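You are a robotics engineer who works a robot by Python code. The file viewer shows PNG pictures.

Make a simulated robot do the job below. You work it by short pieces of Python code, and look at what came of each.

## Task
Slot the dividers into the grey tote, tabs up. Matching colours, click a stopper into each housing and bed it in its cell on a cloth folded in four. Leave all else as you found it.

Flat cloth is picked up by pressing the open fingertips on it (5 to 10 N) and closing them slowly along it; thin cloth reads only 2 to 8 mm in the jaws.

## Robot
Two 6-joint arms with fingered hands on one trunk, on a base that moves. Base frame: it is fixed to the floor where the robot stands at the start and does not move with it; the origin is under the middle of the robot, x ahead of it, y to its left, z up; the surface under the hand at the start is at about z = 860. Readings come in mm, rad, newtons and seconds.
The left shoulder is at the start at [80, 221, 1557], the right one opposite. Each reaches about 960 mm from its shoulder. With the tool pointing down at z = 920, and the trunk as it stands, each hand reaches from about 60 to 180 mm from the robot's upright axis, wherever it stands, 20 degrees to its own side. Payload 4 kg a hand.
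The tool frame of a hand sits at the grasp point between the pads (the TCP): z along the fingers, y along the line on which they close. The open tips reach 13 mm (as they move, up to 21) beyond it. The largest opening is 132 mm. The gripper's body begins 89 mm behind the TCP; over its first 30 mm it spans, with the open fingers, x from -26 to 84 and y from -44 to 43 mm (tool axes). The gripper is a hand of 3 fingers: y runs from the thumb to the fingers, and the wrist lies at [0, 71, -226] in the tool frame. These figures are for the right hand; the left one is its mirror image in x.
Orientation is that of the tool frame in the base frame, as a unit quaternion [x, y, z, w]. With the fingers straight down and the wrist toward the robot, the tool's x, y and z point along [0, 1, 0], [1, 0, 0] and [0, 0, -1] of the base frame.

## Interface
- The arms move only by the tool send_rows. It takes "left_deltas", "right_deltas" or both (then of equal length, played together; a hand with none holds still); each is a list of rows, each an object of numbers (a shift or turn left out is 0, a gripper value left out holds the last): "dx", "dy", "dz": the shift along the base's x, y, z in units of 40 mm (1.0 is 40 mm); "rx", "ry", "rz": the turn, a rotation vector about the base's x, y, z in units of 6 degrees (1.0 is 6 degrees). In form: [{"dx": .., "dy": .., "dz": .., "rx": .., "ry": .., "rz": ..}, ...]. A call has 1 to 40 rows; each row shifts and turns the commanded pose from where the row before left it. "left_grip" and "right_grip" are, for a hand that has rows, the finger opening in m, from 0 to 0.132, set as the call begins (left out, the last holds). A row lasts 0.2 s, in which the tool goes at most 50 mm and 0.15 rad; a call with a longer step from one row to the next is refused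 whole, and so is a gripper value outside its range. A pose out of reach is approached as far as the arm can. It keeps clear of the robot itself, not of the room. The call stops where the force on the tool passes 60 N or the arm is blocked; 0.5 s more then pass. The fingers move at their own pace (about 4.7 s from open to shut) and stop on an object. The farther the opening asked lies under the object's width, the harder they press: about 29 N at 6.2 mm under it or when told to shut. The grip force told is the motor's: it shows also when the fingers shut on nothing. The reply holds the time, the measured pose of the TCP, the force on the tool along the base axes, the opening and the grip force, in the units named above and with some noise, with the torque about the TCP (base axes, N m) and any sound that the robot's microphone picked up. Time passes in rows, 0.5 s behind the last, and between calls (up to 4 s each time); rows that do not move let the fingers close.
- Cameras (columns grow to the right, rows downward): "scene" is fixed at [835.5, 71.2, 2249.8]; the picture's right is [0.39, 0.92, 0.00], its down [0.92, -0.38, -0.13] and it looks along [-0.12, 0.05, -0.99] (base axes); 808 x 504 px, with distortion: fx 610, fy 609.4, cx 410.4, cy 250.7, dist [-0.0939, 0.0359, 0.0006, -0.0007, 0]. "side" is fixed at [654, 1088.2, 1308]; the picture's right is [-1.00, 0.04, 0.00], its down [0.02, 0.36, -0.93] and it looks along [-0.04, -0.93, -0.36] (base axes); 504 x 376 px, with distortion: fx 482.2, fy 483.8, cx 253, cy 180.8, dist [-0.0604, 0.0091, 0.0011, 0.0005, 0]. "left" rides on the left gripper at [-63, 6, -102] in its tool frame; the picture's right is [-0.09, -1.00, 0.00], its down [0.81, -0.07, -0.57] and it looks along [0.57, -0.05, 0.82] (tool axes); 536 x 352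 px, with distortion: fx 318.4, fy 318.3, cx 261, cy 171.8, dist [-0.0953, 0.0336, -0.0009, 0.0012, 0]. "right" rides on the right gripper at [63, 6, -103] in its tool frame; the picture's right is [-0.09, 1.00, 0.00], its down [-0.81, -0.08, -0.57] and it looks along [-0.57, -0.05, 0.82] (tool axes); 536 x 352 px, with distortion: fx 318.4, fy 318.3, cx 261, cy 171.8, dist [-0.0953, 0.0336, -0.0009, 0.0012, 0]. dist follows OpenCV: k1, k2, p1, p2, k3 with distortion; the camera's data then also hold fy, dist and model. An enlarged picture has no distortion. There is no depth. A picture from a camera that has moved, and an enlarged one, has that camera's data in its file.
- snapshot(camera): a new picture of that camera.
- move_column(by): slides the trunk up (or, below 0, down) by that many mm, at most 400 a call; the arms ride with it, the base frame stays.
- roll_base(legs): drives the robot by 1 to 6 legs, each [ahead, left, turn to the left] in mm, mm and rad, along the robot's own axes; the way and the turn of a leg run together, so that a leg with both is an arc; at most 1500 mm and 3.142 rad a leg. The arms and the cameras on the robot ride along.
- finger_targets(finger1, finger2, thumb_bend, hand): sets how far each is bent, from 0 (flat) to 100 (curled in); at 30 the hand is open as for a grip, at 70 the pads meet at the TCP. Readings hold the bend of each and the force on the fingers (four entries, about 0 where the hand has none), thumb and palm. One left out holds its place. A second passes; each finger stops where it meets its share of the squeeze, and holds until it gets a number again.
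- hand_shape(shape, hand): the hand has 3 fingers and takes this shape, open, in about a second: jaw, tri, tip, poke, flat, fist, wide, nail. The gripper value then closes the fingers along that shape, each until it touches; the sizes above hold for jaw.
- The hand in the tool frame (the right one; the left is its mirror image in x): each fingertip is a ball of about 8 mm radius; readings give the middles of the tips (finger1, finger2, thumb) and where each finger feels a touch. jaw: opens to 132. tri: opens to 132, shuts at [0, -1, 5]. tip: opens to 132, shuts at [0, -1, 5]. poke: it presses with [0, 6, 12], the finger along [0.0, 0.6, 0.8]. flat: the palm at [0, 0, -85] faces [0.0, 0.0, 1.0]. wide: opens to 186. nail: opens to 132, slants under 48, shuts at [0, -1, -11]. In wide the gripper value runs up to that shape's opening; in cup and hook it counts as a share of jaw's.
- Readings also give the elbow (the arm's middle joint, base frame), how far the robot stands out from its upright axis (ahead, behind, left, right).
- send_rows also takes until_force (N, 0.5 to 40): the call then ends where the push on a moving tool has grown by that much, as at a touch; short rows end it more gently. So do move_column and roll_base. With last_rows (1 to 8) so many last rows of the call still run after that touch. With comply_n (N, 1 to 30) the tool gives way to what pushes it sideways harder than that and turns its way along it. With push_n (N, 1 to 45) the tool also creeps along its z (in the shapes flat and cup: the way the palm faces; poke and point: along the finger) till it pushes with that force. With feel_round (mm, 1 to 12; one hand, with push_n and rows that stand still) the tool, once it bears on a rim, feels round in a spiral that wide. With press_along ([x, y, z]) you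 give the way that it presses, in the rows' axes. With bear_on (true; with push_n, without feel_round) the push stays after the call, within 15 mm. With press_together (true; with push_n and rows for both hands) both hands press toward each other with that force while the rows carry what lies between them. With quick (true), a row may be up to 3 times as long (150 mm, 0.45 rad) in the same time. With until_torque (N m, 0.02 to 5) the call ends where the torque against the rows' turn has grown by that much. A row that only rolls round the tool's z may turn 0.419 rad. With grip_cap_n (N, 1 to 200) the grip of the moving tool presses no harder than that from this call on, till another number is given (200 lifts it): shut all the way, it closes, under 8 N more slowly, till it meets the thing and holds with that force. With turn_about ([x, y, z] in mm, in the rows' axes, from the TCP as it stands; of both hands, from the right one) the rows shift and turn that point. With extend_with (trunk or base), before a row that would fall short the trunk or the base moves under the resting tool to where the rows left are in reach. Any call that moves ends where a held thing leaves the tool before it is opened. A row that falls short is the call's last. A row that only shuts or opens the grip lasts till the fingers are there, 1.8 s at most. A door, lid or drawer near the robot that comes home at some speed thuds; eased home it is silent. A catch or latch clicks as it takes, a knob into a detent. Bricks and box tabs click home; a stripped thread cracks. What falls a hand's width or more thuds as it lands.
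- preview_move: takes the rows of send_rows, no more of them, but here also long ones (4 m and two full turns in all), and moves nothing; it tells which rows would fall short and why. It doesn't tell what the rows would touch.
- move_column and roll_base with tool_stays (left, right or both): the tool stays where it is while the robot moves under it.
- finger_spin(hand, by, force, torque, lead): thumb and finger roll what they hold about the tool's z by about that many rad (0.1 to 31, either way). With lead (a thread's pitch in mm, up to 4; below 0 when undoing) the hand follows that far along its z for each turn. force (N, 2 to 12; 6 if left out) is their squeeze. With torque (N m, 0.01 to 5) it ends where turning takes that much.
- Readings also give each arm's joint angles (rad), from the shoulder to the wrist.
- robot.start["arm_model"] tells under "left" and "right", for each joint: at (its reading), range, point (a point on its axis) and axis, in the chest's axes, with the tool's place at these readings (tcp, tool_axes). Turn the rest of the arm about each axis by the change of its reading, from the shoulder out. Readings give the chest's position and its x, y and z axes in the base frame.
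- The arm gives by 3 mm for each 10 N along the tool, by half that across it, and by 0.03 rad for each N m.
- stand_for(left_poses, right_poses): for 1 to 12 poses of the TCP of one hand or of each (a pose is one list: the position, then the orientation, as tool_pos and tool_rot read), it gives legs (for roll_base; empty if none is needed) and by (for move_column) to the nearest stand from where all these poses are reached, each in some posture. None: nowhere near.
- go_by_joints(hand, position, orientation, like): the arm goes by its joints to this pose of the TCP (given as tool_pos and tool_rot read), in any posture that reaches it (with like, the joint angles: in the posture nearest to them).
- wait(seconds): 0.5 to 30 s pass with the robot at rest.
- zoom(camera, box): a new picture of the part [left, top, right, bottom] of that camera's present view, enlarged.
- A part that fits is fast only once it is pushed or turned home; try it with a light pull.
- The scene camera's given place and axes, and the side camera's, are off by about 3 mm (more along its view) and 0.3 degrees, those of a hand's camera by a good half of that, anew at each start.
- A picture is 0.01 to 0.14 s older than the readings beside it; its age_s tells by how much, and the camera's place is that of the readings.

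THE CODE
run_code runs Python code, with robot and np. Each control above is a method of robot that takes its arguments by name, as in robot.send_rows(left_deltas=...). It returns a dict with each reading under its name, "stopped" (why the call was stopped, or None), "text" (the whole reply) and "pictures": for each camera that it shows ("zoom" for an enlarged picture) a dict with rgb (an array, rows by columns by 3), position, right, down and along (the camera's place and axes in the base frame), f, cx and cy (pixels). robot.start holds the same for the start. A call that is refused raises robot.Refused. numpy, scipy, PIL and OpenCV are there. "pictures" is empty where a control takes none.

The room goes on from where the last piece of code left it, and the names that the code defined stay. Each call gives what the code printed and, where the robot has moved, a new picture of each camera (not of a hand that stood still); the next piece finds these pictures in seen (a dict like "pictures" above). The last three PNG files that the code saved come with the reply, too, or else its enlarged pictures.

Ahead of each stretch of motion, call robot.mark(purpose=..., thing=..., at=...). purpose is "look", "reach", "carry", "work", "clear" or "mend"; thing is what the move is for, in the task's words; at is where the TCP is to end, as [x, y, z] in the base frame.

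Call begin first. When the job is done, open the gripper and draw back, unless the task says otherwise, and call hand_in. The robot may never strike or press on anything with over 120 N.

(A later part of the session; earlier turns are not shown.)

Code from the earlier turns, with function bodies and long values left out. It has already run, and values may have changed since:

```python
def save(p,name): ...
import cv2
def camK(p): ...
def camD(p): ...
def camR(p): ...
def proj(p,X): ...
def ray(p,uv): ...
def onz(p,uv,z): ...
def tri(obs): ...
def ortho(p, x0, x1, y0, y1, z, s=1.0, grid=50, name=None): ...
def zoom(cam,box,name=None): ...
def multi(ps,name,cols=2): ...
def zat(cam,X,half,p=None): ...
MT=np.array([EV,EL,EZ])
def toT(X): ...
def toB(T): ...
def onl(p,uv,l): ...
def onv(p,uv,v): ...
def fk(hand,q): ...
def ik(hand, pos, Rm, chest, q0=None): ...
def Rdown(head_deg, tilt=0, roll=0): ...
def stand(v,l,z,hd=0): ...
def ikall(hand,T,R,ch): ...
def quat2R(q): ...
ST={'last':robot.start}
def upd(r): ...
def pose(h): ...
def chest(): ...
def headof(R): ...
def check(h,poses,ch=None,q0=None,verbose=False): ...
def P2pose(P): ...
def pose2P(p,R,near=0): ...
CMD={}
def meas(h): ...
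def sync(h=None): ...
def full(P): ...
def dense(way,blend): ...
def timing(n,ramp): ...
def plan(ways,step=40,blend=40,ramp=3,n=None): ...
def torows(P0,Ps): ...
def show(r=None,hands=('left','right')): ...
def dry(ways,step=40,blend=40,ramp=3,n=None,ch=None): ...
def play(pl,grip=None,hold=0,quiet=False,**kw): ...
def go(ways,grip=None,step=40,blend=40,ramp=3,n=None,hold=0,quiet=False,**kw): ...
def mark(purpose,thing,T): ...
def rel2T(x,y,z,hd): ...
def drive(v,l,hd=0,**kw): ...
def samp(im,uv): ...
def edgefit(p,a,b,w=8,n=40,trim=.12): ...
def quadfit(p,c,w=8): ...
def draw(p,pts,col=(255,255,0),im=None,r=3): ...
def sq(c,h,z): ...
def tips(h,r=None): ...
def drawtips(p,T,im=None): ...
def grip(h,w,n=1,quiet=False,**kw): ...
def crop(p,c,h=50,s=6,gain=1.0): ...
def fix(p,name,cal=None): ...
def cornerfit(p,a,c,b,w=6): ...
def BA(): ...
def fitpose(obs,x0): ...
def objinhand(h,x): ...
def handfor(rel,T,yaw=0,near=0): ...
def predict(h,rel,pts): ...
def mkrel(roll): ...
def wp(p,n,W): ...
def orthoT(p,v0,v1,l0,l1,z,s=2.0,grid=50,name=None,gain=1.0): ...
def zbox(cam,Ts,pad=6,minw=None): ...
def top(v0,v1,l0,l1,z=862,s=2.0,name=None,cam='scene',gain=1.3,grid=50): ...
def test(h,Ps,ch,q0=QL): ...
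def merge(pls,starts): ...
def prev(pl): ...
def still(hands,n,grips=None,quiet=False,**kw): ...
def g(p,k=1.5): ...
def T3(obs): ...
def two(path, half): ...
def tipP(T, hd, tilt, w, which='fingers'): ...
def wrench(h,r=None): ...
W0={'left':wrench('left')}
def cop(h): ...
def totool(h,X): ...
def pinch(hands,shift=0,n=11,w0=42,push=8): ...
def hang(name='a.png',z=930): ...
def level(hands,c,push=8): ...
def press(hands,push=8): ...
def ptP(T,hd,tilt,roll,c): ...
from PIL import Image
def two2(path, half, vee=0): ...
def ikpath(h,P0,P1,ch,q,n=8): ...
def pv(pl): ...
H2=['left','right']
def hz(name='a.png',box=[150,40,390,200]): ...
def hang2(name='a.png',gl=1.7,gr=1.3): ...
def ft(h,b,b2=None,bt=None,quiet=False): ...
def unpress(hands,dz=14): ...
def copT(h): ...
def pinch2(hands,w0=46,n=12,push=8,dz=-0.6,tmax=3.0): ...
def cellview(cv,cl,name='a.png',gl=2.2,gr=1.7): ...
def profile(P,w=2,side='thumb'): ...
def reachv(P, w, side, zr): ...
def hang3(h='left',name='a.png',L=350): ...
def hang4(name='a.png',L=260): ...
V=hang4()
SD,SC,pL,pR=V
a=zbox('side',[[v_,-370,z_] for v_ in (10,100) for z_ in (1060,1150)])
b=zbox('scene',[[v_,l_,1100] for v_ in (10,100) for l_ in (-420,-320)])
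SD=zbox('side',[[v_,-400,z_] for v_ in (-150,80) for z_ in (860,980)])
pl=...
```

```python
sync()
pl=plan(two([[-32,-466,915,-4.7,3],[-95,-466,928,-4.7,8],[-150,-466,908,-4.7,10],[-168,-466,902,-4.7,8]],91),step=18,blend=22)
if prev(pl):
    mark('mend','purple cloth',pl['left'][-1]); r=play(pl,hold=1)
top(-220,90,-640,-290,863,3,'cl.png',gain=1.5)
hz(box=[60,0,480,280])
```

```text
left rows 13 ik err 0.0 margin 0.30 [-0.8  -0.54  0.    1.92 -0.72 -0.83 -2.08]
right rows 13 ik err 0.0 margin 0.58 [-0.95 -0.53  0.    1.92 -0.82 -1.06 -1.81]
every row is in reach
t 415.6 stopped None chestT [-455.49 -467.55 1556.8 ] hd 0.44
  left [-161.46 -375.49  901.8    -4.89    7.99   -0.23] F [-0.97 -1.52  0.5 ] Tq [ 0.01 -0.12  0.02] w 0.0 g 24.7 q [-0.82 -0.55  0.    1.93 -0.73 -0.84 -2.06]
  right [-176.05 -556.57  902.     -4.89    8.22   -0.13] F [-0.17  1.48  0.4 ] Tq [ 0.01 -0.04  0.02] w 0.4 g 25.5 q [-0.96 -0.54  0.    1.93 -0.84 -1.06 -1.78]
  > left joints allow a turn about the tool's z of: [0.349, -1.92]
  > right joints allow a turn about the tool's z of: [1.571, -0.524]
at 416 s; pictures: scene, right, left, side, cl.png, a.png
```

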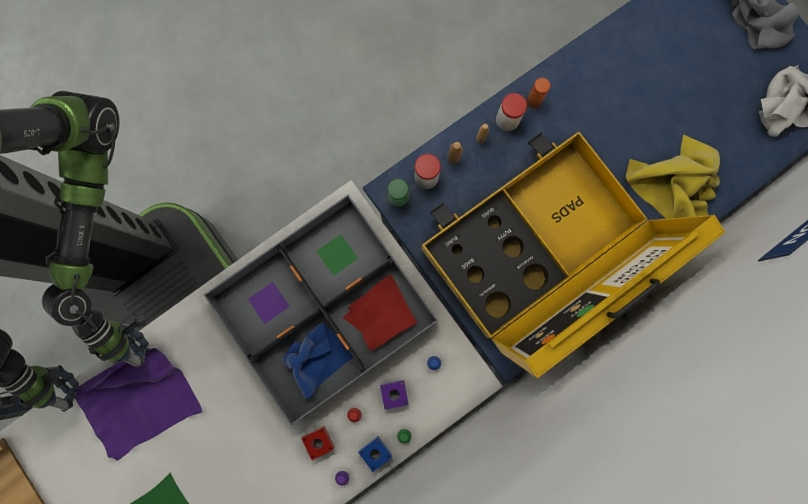

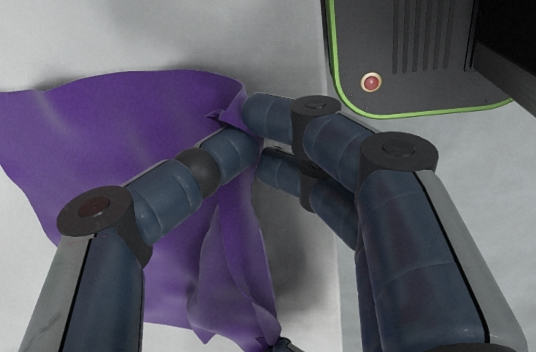

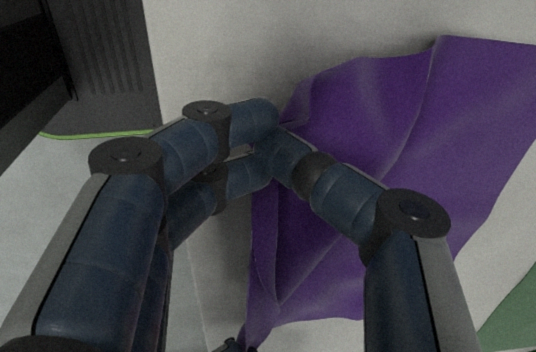

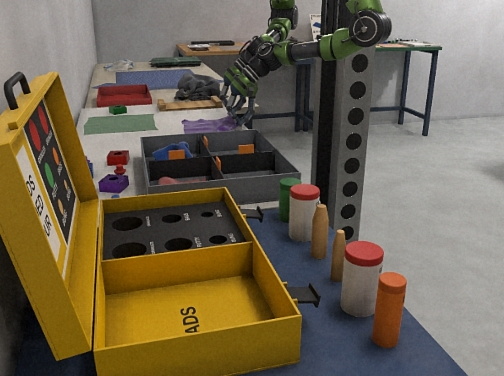

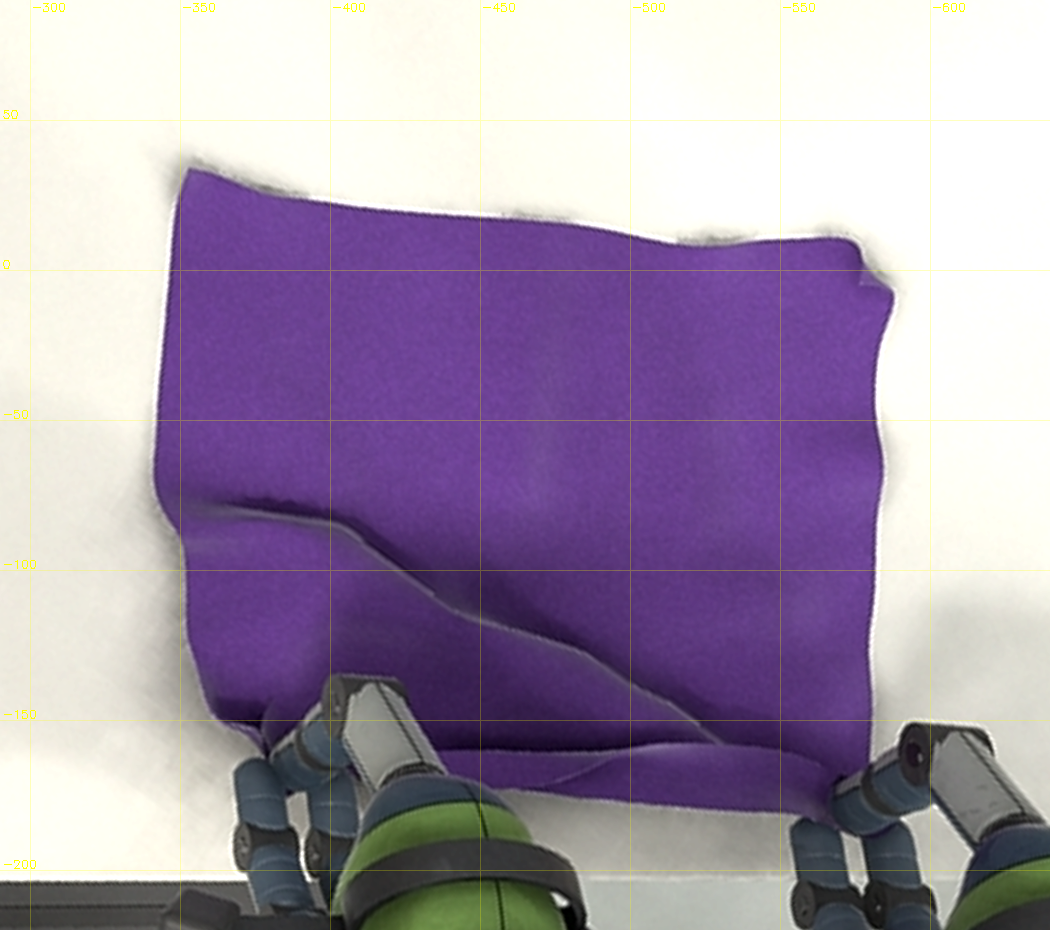

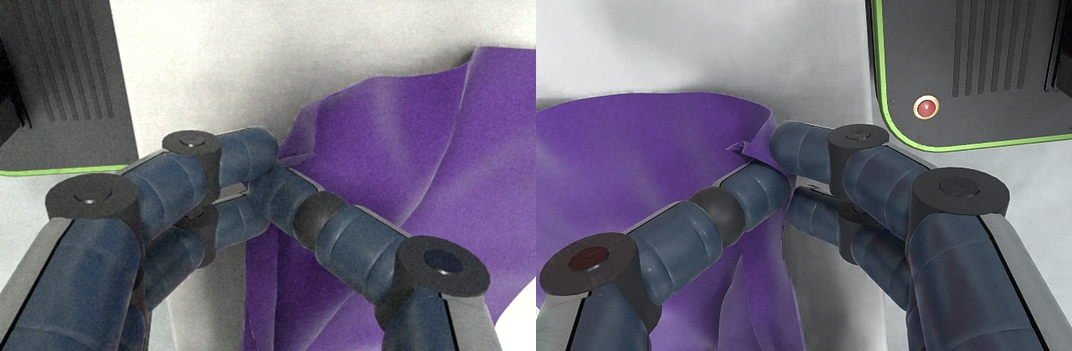

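```python
sync()
pl=plan(two([[-176,-466,892,-4.7,14],[-180,-466,886,-4.7,16]],91),step=8,blend=5)
pl2=None
if prev(pl):
    mark('mend','purple cloth',pl['left'][-1]); r=play(pl,quiet=True)
    still(H2,3,grips=22,quiet=True)
    pl=plan(two([[-196,-466,888,-4.7,12],[-203,-466,905,-4.7,6],[-190,-466,935,-4.7,0]],91),step=14,blend=12)
    if prev(pl): play(pl,hold=1)
top(-240,70,-640,-290,863,3,'cl.png',gain=1.5)
hz(box=[0,0,536,352])
```

```text
left rows 9 ik err 0.0 margin 0.57 [-0.99 -0.58  0.    1.84 -1.04 -0.85 -1.68]
right rows 9 ik err 0.0 margin 0.61 [-1.16 -0.55  0.    1.83 -1.04 -1.15 -1.5 ]
every row is in reach
left rows 10 ik err 0.0 margin 0.50 [-0.77 -0.55  0.    2.06 -0.5  -1.   -2.3 ]
right rows 10 ik err 0.0 margin 0.50 [-0.89 -0.55  0.    2.06 -0.62 -1.16 -2.01]
every row is in reach
t 421.9 stopped None chestT [-455.51 -467.65 1556.8 ] hd 0.44
  left [-181.67 -375.35  935.2    -4.65   -0.1     0.24] F [-0.34 -0.13 -0.4 ] Tq [ 0.   -0.07 -0.01] w 23.8 g 0.1 q [-0.78 -0.55  0.    2.07 -0.5  -1.   -2.29]
  right [-196.89 -556.49  935.2    -4.81   -0.16   -0.01] F [-0.29  0.07  0.7 ] Tq [-0.01 -0.05 -0.05] w 21.8 g 0.1 q [-0.9  -0.55  0.    2.07 -0.62 -1.17 -2.  ]
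  > left joints allow a turn about the tool's z of: [0.349, -1.396]
  > right joints allow a turn about the tool's z of: [1.222, -0.524]
at 422 s; pictures: scene, right, left, side, cl.png, a.png
```

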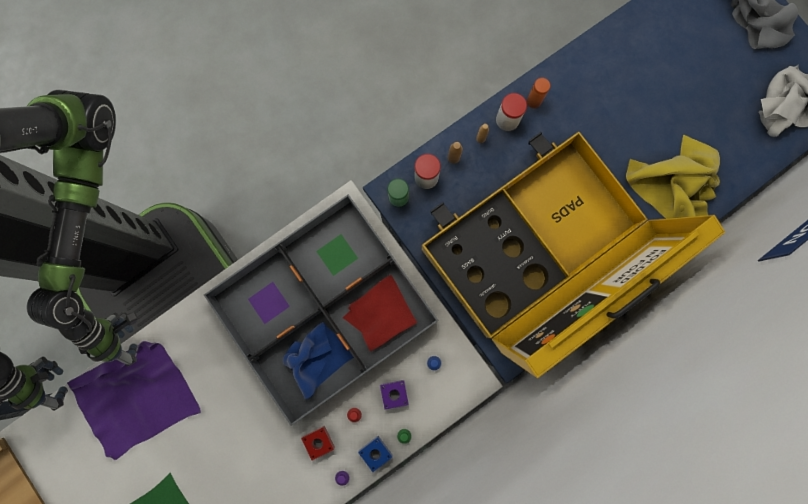

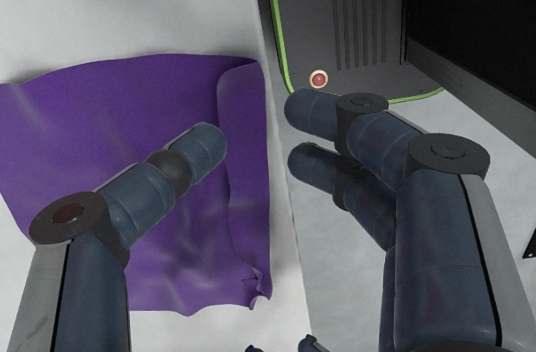

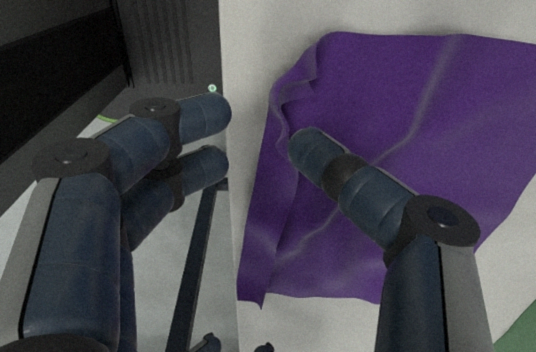

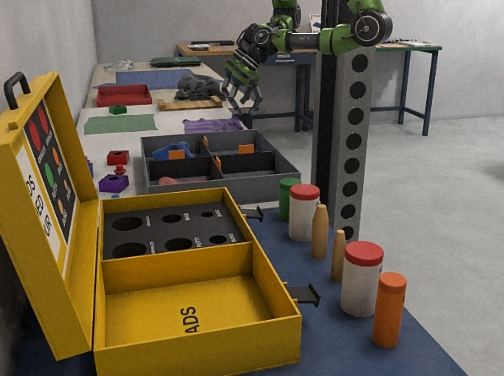

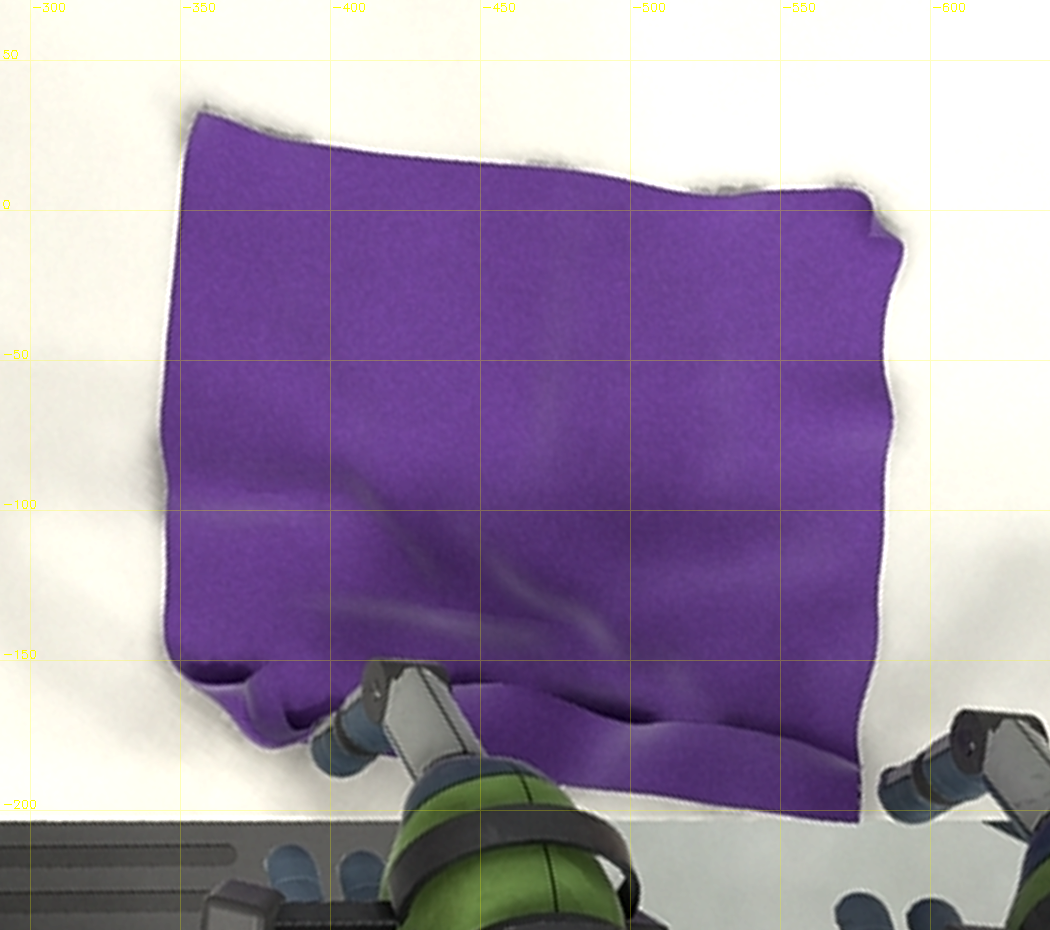

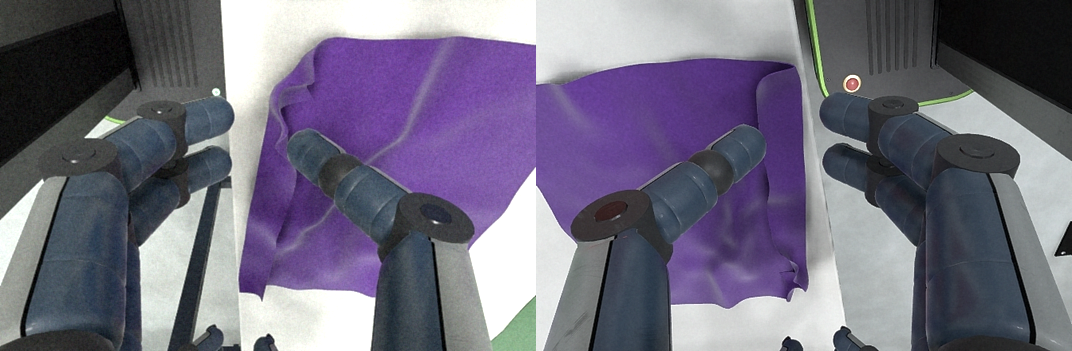

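```python
sync()
def between(F,hd,s):  # TCP for fingers' centre F, heading hd, centre spacing s
    return np.array(F,float)+np.array([np.cos(np.radians(hd)),np.sin(np.radians(hd))])*(s/2-0.6)
PL=np.r_[between((-163,-378),-14,45),879,-14,-0.3,0]; PR=np.r_[between((-182,-548),-5,45),879,-5,-0.3,0]
pl=plan({'left':[PL+[0,0,25,0,0,0],PL],'right':[PR+[0,0,25,0,0,0],PR]},step=18,blend=15)
if prev(pl):
    mark('mend','purple cloth',PL); play(pl,grip={'left':29,'right':29},hold=1,quiet=True)
    def touch(hands,push=5,n=6):
        sync()
        for h in hands: W0[h]=wrench(h)
        still(hands,n,push_n=push,quiet=True)
        c={h:cop(h) for h in hands}; print({h:('cop',round(c[h][2],1),'F',round(c[h][0][2],1),meas(h),ST['last'][h+'_width']) for h in hands}); return c
    c=touch(H2,6)
hz(box=[60,0,480,280])
```

```text
left rows 8 ik err 0.0 margin 0.37 [-0.61 -0.43  0.    1.83 -0.33 -0.77 -2.61]
right rows 8 ik err 0.0 margin 0.51 [-0.77 -0.43  0.    1.83 -0.61 -1.   -2.05]
every row is in reach
{'left': ('cop', np.float64(14.0), 'F', np.float64(-5.6), array([-141.75, -383.42,  875.6 ,  -13.74,   -0.24,   -0.08]), 29.2), 'right': ('cop', np.float64(-6.0), 'F', np.float64(-5.4), array([-159.55, -549.77,  875.4 ,   -4.81,   -0.17,    0.15]), 28.9)}
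at 426 s; pictures: scene, right, left, side, a.png
```

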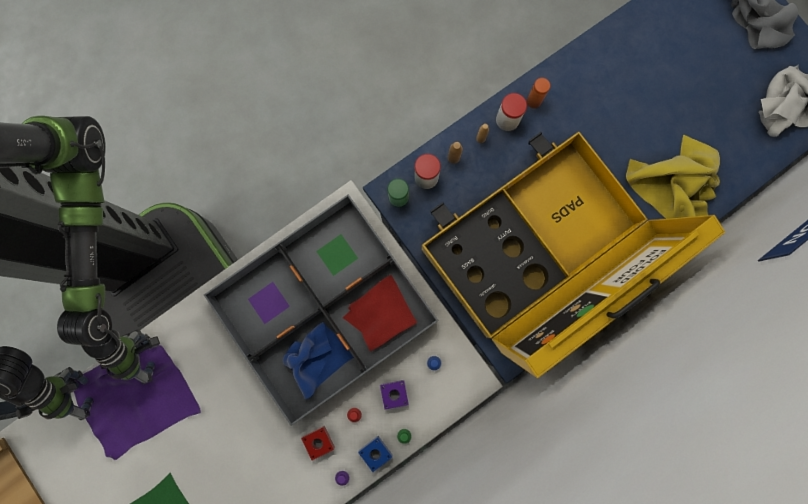

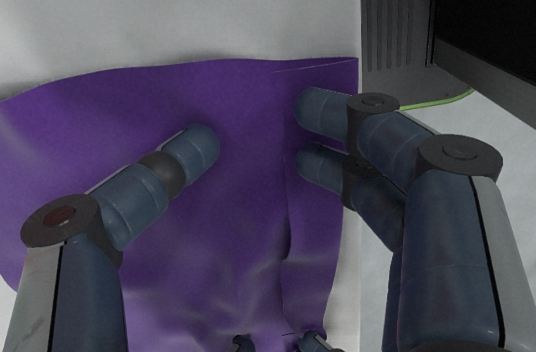

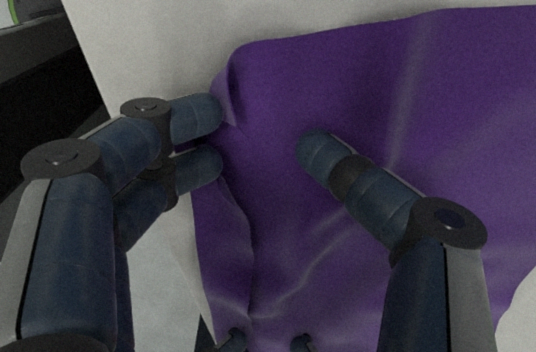

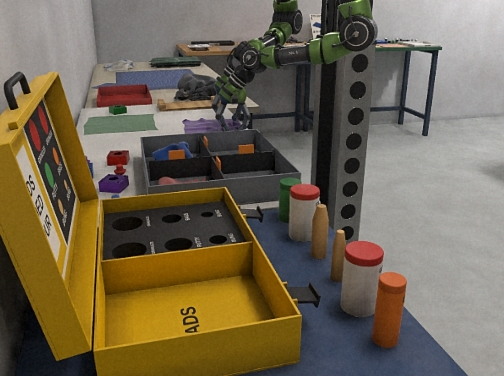

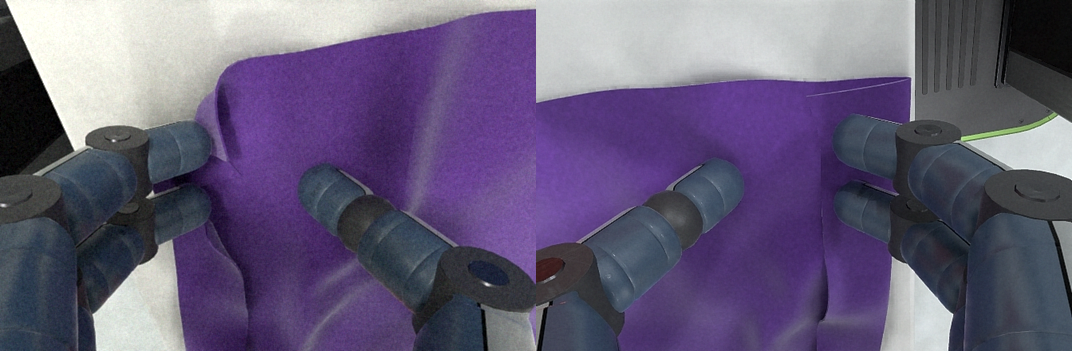

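```python
def ft2(h,f=None,t=None,quiet=False):
    kw={}
    if f is not None: kw.update(finger1=f,finger2=f)
    if t is not None: kw['thumb_bend']=t
    r=upd(robot.finger_targets(hand=h,**kw))
    if not quiet: print(h,r['t'],r['stopped'],meas(h),'F',np.array(r[h+'_contact_force'])@MT.T,r[h+'_bend'],r[h+'_fingertips'])
    return r
ft2('right',f=31); ft2('left',f=31)
hz(box=[0,0,536,352])
top(-260,70,-640,-290,863,3,'cl.png',gain=1.5)
```

```text
right 427.4 None [-159.46 -549.38  874.7    -4.81   -0.09    0.07] F [0.77 0.64 3.  ] [33.0, 32.0, 61.0] [[11.9, 67.8, 6.1], [-12.3, 71.4, 6.3], [-0.5, -22.9, 3.8]]
left 429.1 None [-141.48 -383.58  874.9   -13.65   -0.57   -0.08] F [ 0.55 -1.16  3.  ] [34.0, 38.0, 61.0] [[-11.3, 67.2, 6.3], [11.7, 60.5, 6.3], [0.0, -23.2, 4.0]]
at 431 s; pictures: scene, right, left, side, a.png, cl.png
```

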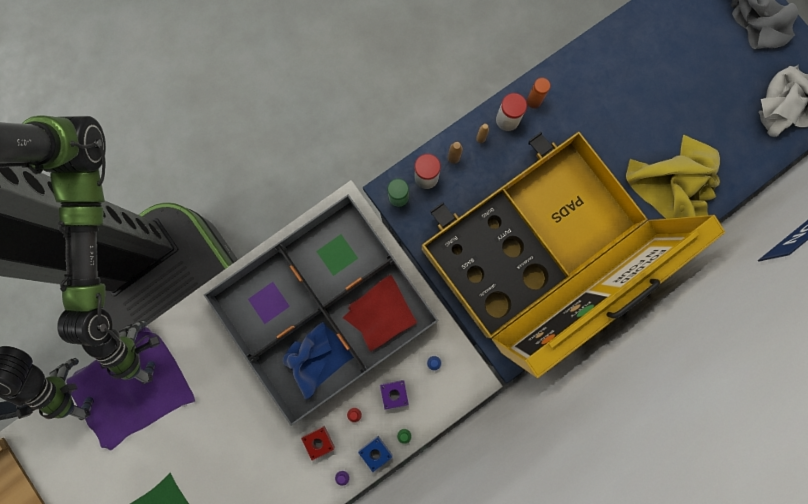

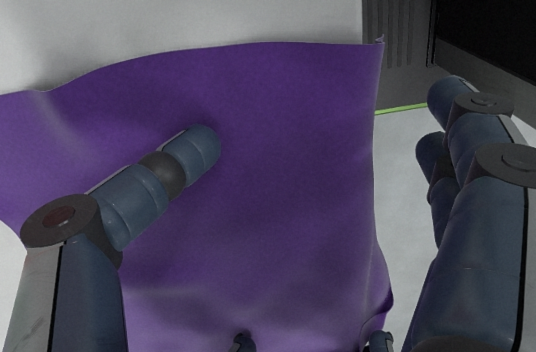

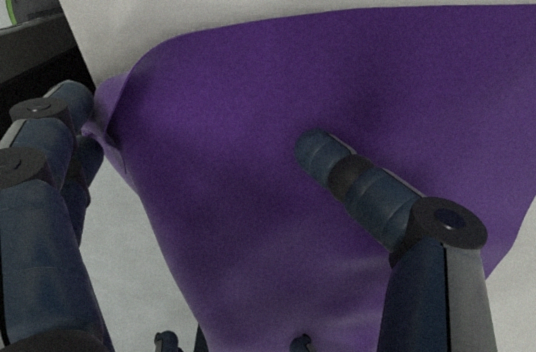

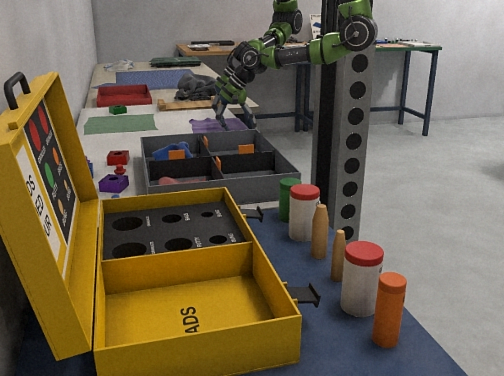

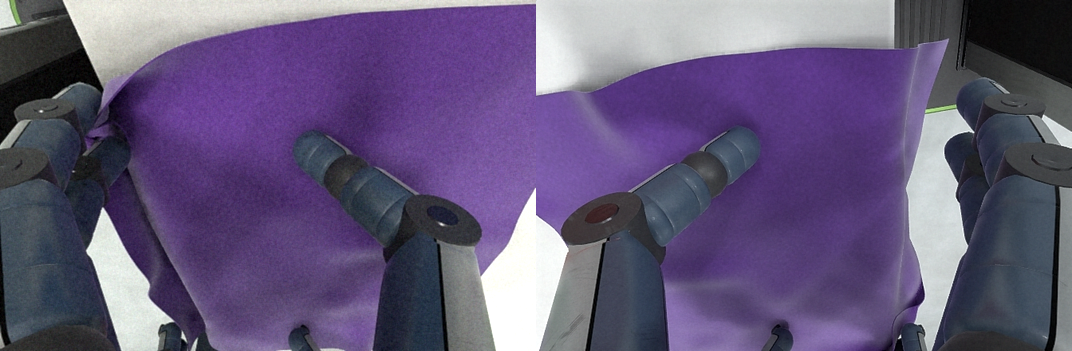

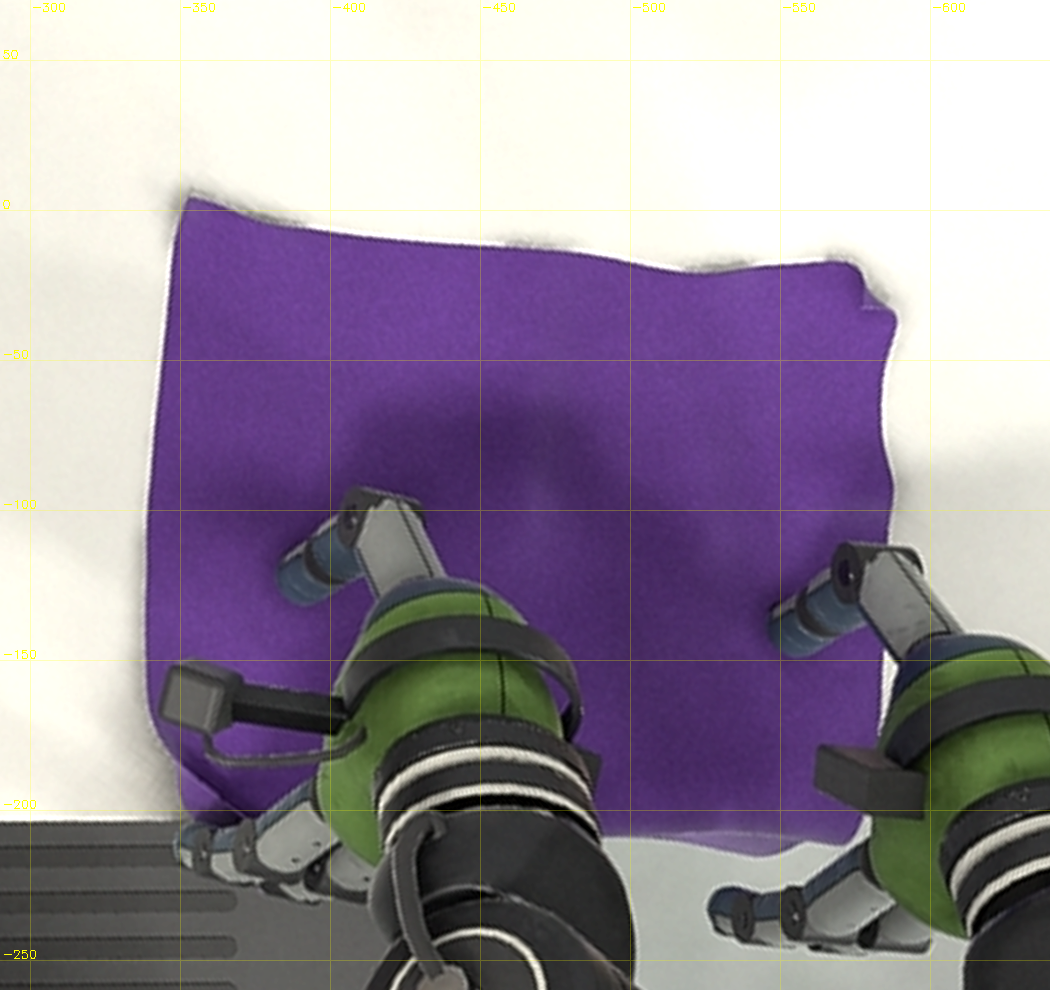

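```python
sync()
ways={}
for h in H2:
    P=CMD[h].copy(); ways[h]=[P+[1,0,3.0,0,-9,0],P+[80,2,3.0,0,-9,0]]
pl={h:np.r_[np.array([CMD[h]+(ways[h][0]-CMD[h])*k for k in (.4,.8,1)]),ways[h][0]+np.outer(timing(10,3),ways[h][1]-ways[h][0])] for h in H2}
if prev(pl):
    mark('mend','purple cloth',pl['left'][-1]); r=play(pl,push_n=4)
hz(box=[0,0,536,352])
top(-220,110,-640,-290,863,3,'cl.png',gain=1.5)
```

```text
left rows 13 ik err 0.0 margin 0.08 [-0.42 -0.16  0.    1.64 -0.11 -0.96 -2.93]
right rows 13 ik err 0.0 margin 0.55 [-0.49 -0.2   0.    1.67 -0.34 -1.04 -2.45]
every row is in reach
t 434.6 stopped None chestT [-456.92 -467.52 1556.9 ] hd 0.44
  left [ -63.85 -381.11  874.9   -13.74   -9.24    0.04] F [-2.83 -0.67  9.4 ] Tq [ 0.05 -0.14  0.  ] w 74.5 g 2.2 q [-0.43 -0.17  0.    1.64 -0.12 -0.94 -2.92]
  right [ -81.91 -547.71  874.9    -4.96   -9.12    0.15] F [-2.51 -0.64  8.8 ] Tq [ 0.14 -0.1  -0.04] w 74.9 g 3.1 q [-0.5  -0.21  0.    1.67 -0.34 -1.03 -2.44]
  > left joints allow a turn about the tool's z of: [0.0, -2.094]
  > right joints allow a turn about the tool's z of: [1.745, -0.349]
at 435 s; pictures: scene, right, left, side, a.png, cl.png
```

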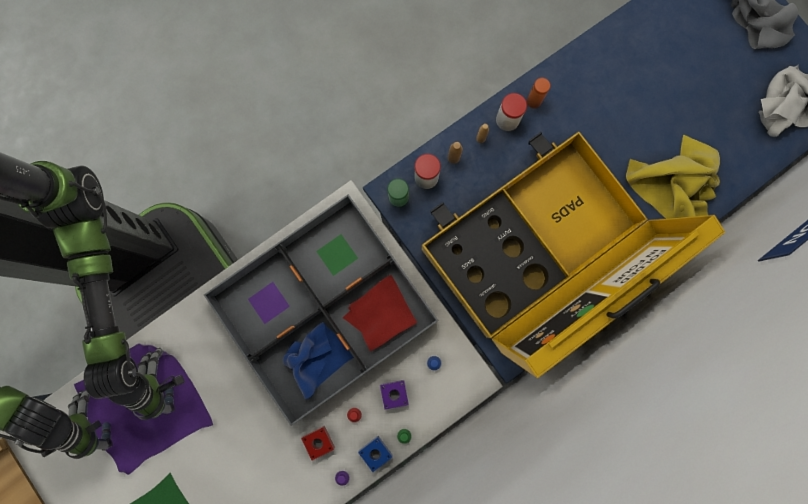

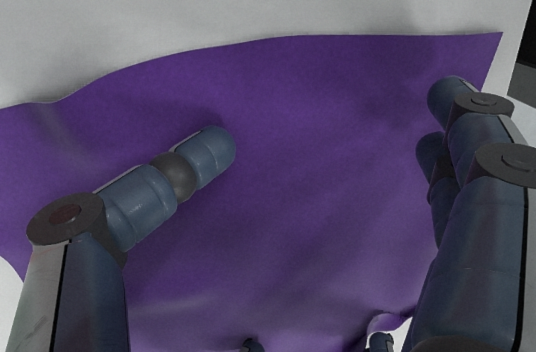

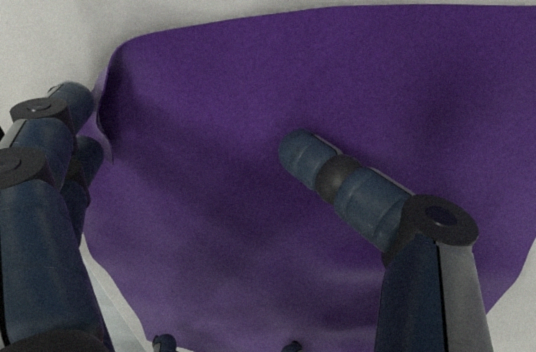

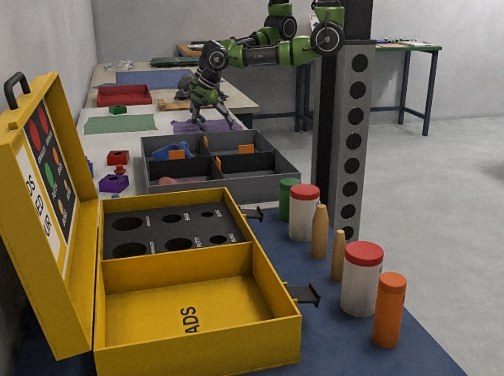

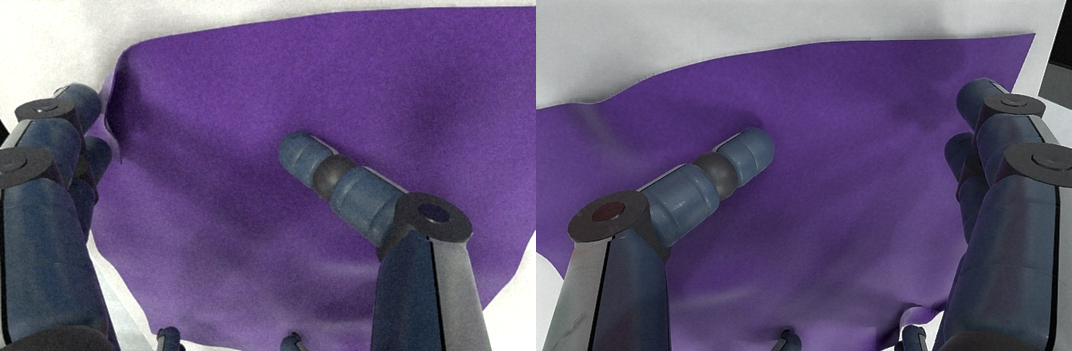

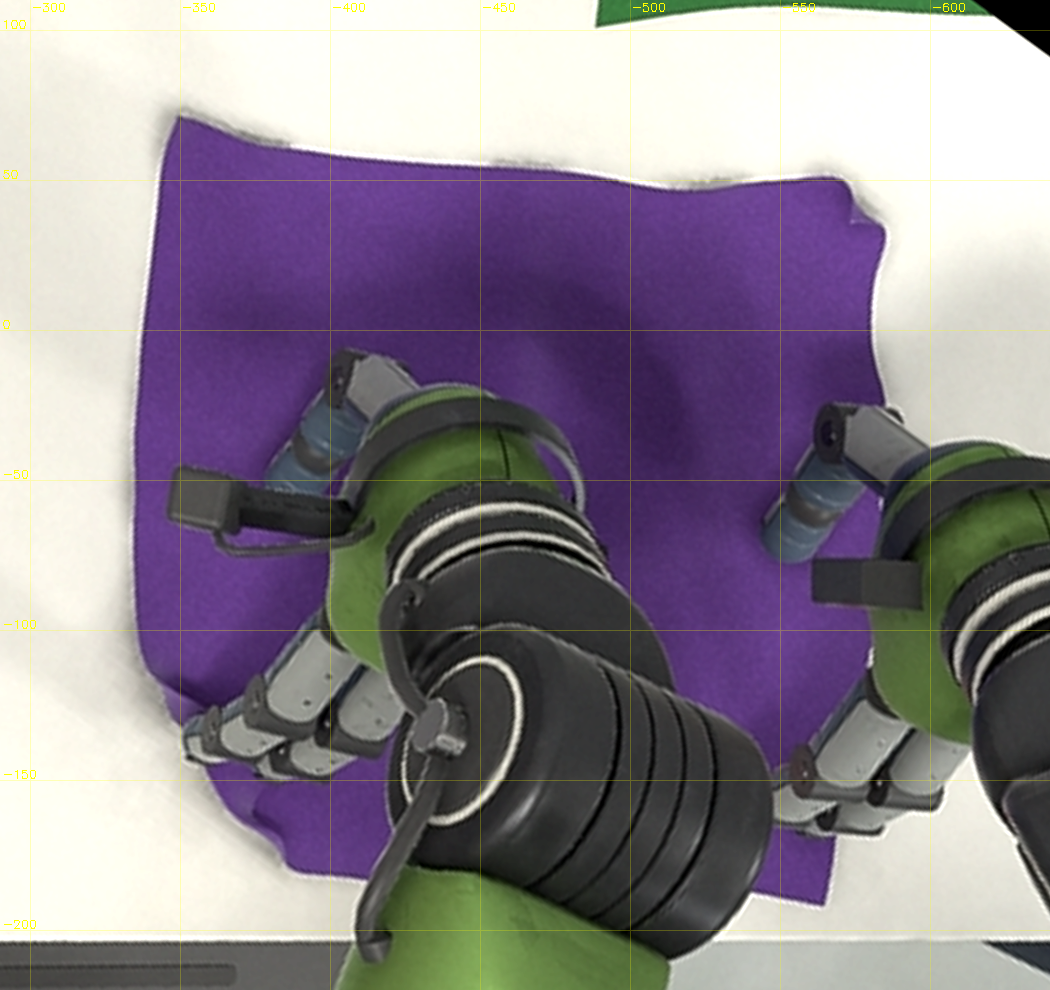

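```python
Rkeep=CMD['right'].copy()
unpress(['left'],12)
CMD['right']=Rkeep
yF=68
def fpose(F,z,hd,tilt,y=yF,zt=6): return ptP([F[0],F[1],z],hd,tilt,0,[0,y,zt])
P1=fpose((-108,-402),880,-14,5)
pl=plan({'left':[fpose((-122,-385),900,-14,0),P1]},step=14,blend=10)
if prev(pl):
    mark('mend','purple cloth',P1); play(pl,hold=1)
multi([g(robot.snapshot(camera='left')['pictures']['left'],2),g(zbox('side',[[v_,-360,z_] for v_ in (-200,-80) for z_ in (860,920)]),1.7),top(-220,-60,-480,-290,865,2.4,gain=1.5),g(robot.snapshot(camera='right')['pictures']['right'],1.5)],'a.png')
```

```text
unpress None {'left': np.float64(883.8)}
left rows 9 ik err 0.0 margin 0.08 [-0.55 -0.22  0.    1.71 -0.3  -0.75 -2.71]
every row is in reach
t 437.7 stopped None chestT [-455.44 -467.35 1556.8 ] hd 0.44
  left [ -40.79 -417.98  897.9   -14.15    5.1    -0.12] F [-0.7   0.06 -0.3 ] Tq [-0.05 -0.12  0.02] w 81.1 g 0.1 q [-0.55 -0.23  0.    1.71 -0.31 -0.75 -2.7 ]
  > left joints allow a turn about the tool's z of: [0.175, -0.873]
at 438 s; pictures: scene, left, side, a.png
```

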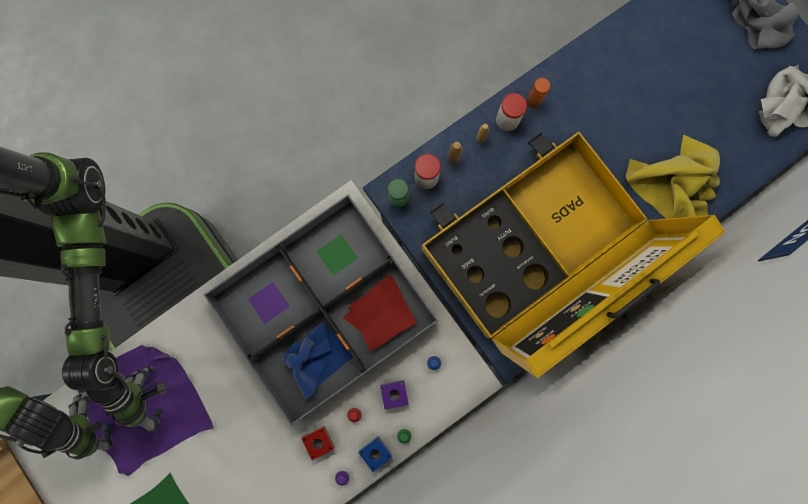

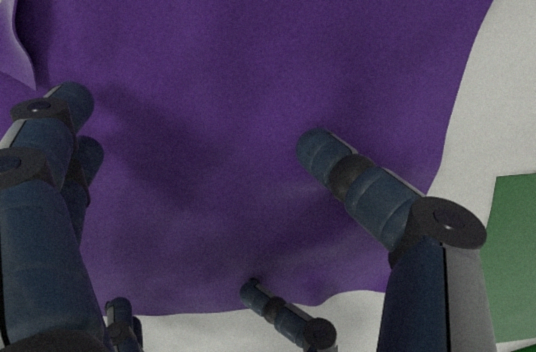

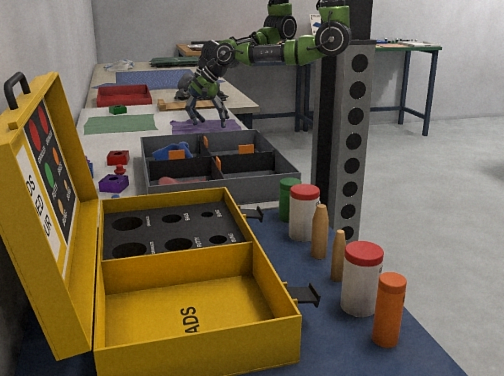

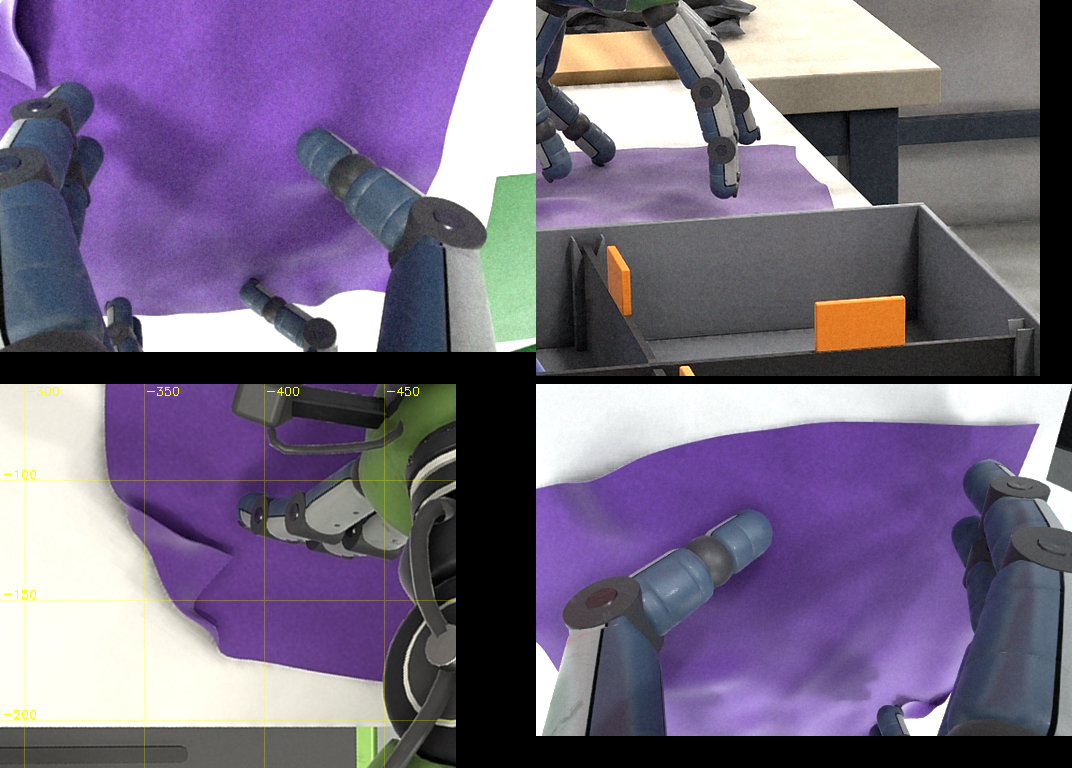

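```python
P1=fpose((-124,-411),863,-14,5); P2=fpose((-172,-334),862,-14,5)
go({'left':[P1+[0,0,6,0,0,0],P1]},step=10,blend=4,quiet=True)
pl={'left':np.r_[[P1,P1],P1+np.outer(timing(9,2),P2-P1)]}
if prev(pl):
    mark('mend','purple cloth',P2); r=play(pl,push_n=3)
multi([g(robot.snapshot(camera='left')['pictures']['left'],2),top(-220,-60,-480,-290,865,2.4,gain=1.5)],'a.png')
```

```text
left rows 11 ik err 0.0 margin 0.15 [-0.42 -0.44  0.    1.82 -0.2  -0.61 -2.86]
every row is in reach
t 441.6 stopped None chestT [-455.89 -467.97 1556.9 ] hd 0.44
  left [-103.17 -352.64  879.9   -13.82    4.7    -0.02] F [ 2.   -4.58  6.1 ] Tq [0.13 0.37 0.25] w 78.4 g 0.0 q [-0.43 -0.43  0.    1.81 -0.22 -0.62 -2.83]
  > left joints allow a turn about the tool's z of: [0.0, -2.443]
at 442 s; pictures: scene, left, side, a.png
```

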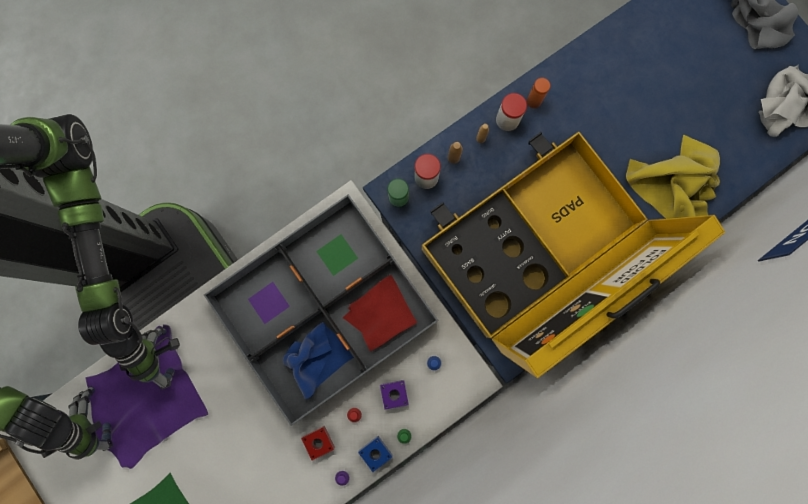

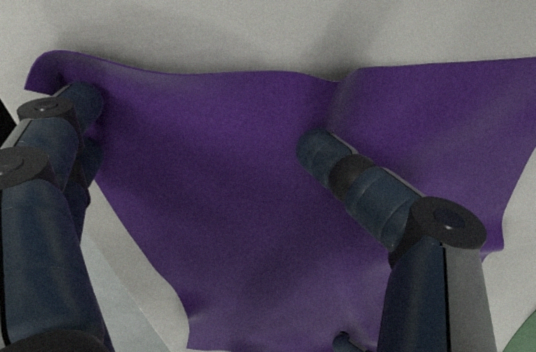

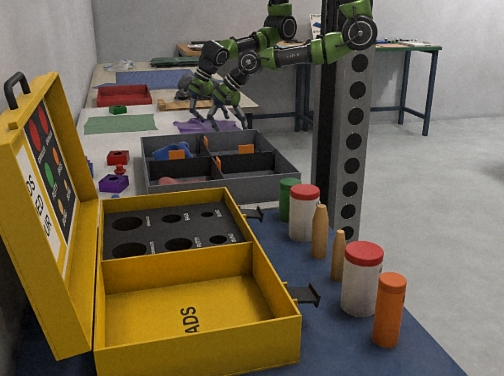

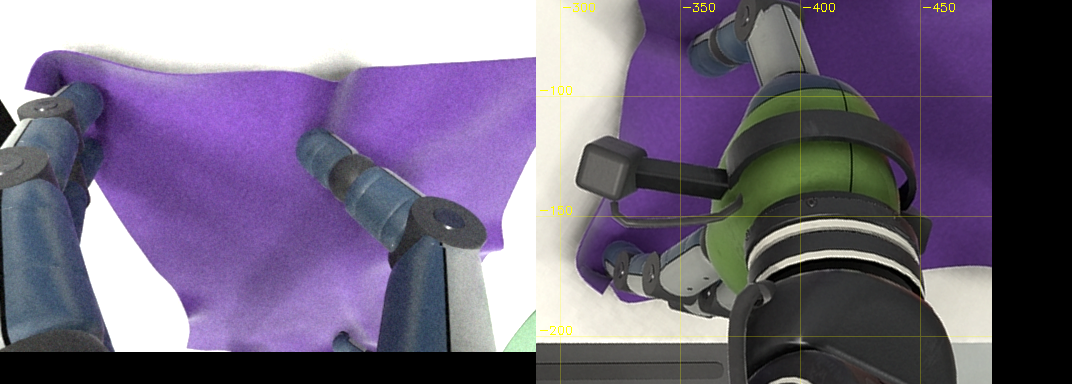

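```python
sync()
L0=CMD['left'].copy(); R0=CMD['right'].copy()
pl=plan({'left':[L0+[-2,3,3,0,0,0],L0+[-16,24,5,0,0,0],L0+[-16,26,35,2,-2,0]],'right':[R0+[0,0,4,0,0,0],R0+[0,0,30,0,5,0]]},step=10,blend=5,n=8)
mark('mend','purple cloth',pl['left'][-1]); r=play(pl)
if r['stopped']: print('stopped')
top(-220,110,-640,-270,863,3,'cl.png',gain=1.5)
hz(box=[0,0,536,352])
```

```text
t 442.7 stopped stopped in row 4 (left hand): the held thing left the tool; the commanded pose is now the measured one chestT [-455.49 -467.14 1556.8 ] hd 0.44
  left [-117.8  -331.42  881.9   -14.14    5.11    0.04] F [-0.01 -0.92 -1.3 ] Tq [ 0.12 -0.08  0.05] w 81.1 g 0.1 q [-0.36 -0.49  0.    1.85 -0.14 -0.58 -2.95]
  right [ -81.04 -547.5   885.     -4.89   -7.9     0.15] F [-0.01 -1.33  0.  ] Tq [ 0.22 -0.01 -0.02] w 81.1 g 0.1 q [-0.51 -0.22  0.    1.72 -0.36 -1.04 -2.43]
  > left joints allow a turn about the tool's z of: [0.0, -2.443]
  > right joints allow a turn about the tool's z of: [1.571, -0.349]
  > stopped in row 4 (left hand): the held thing left the tool; the commanded pose is now the measured one
stopped
at 443 s; pictures: scene, right, left, side, cl.png, a.png
```

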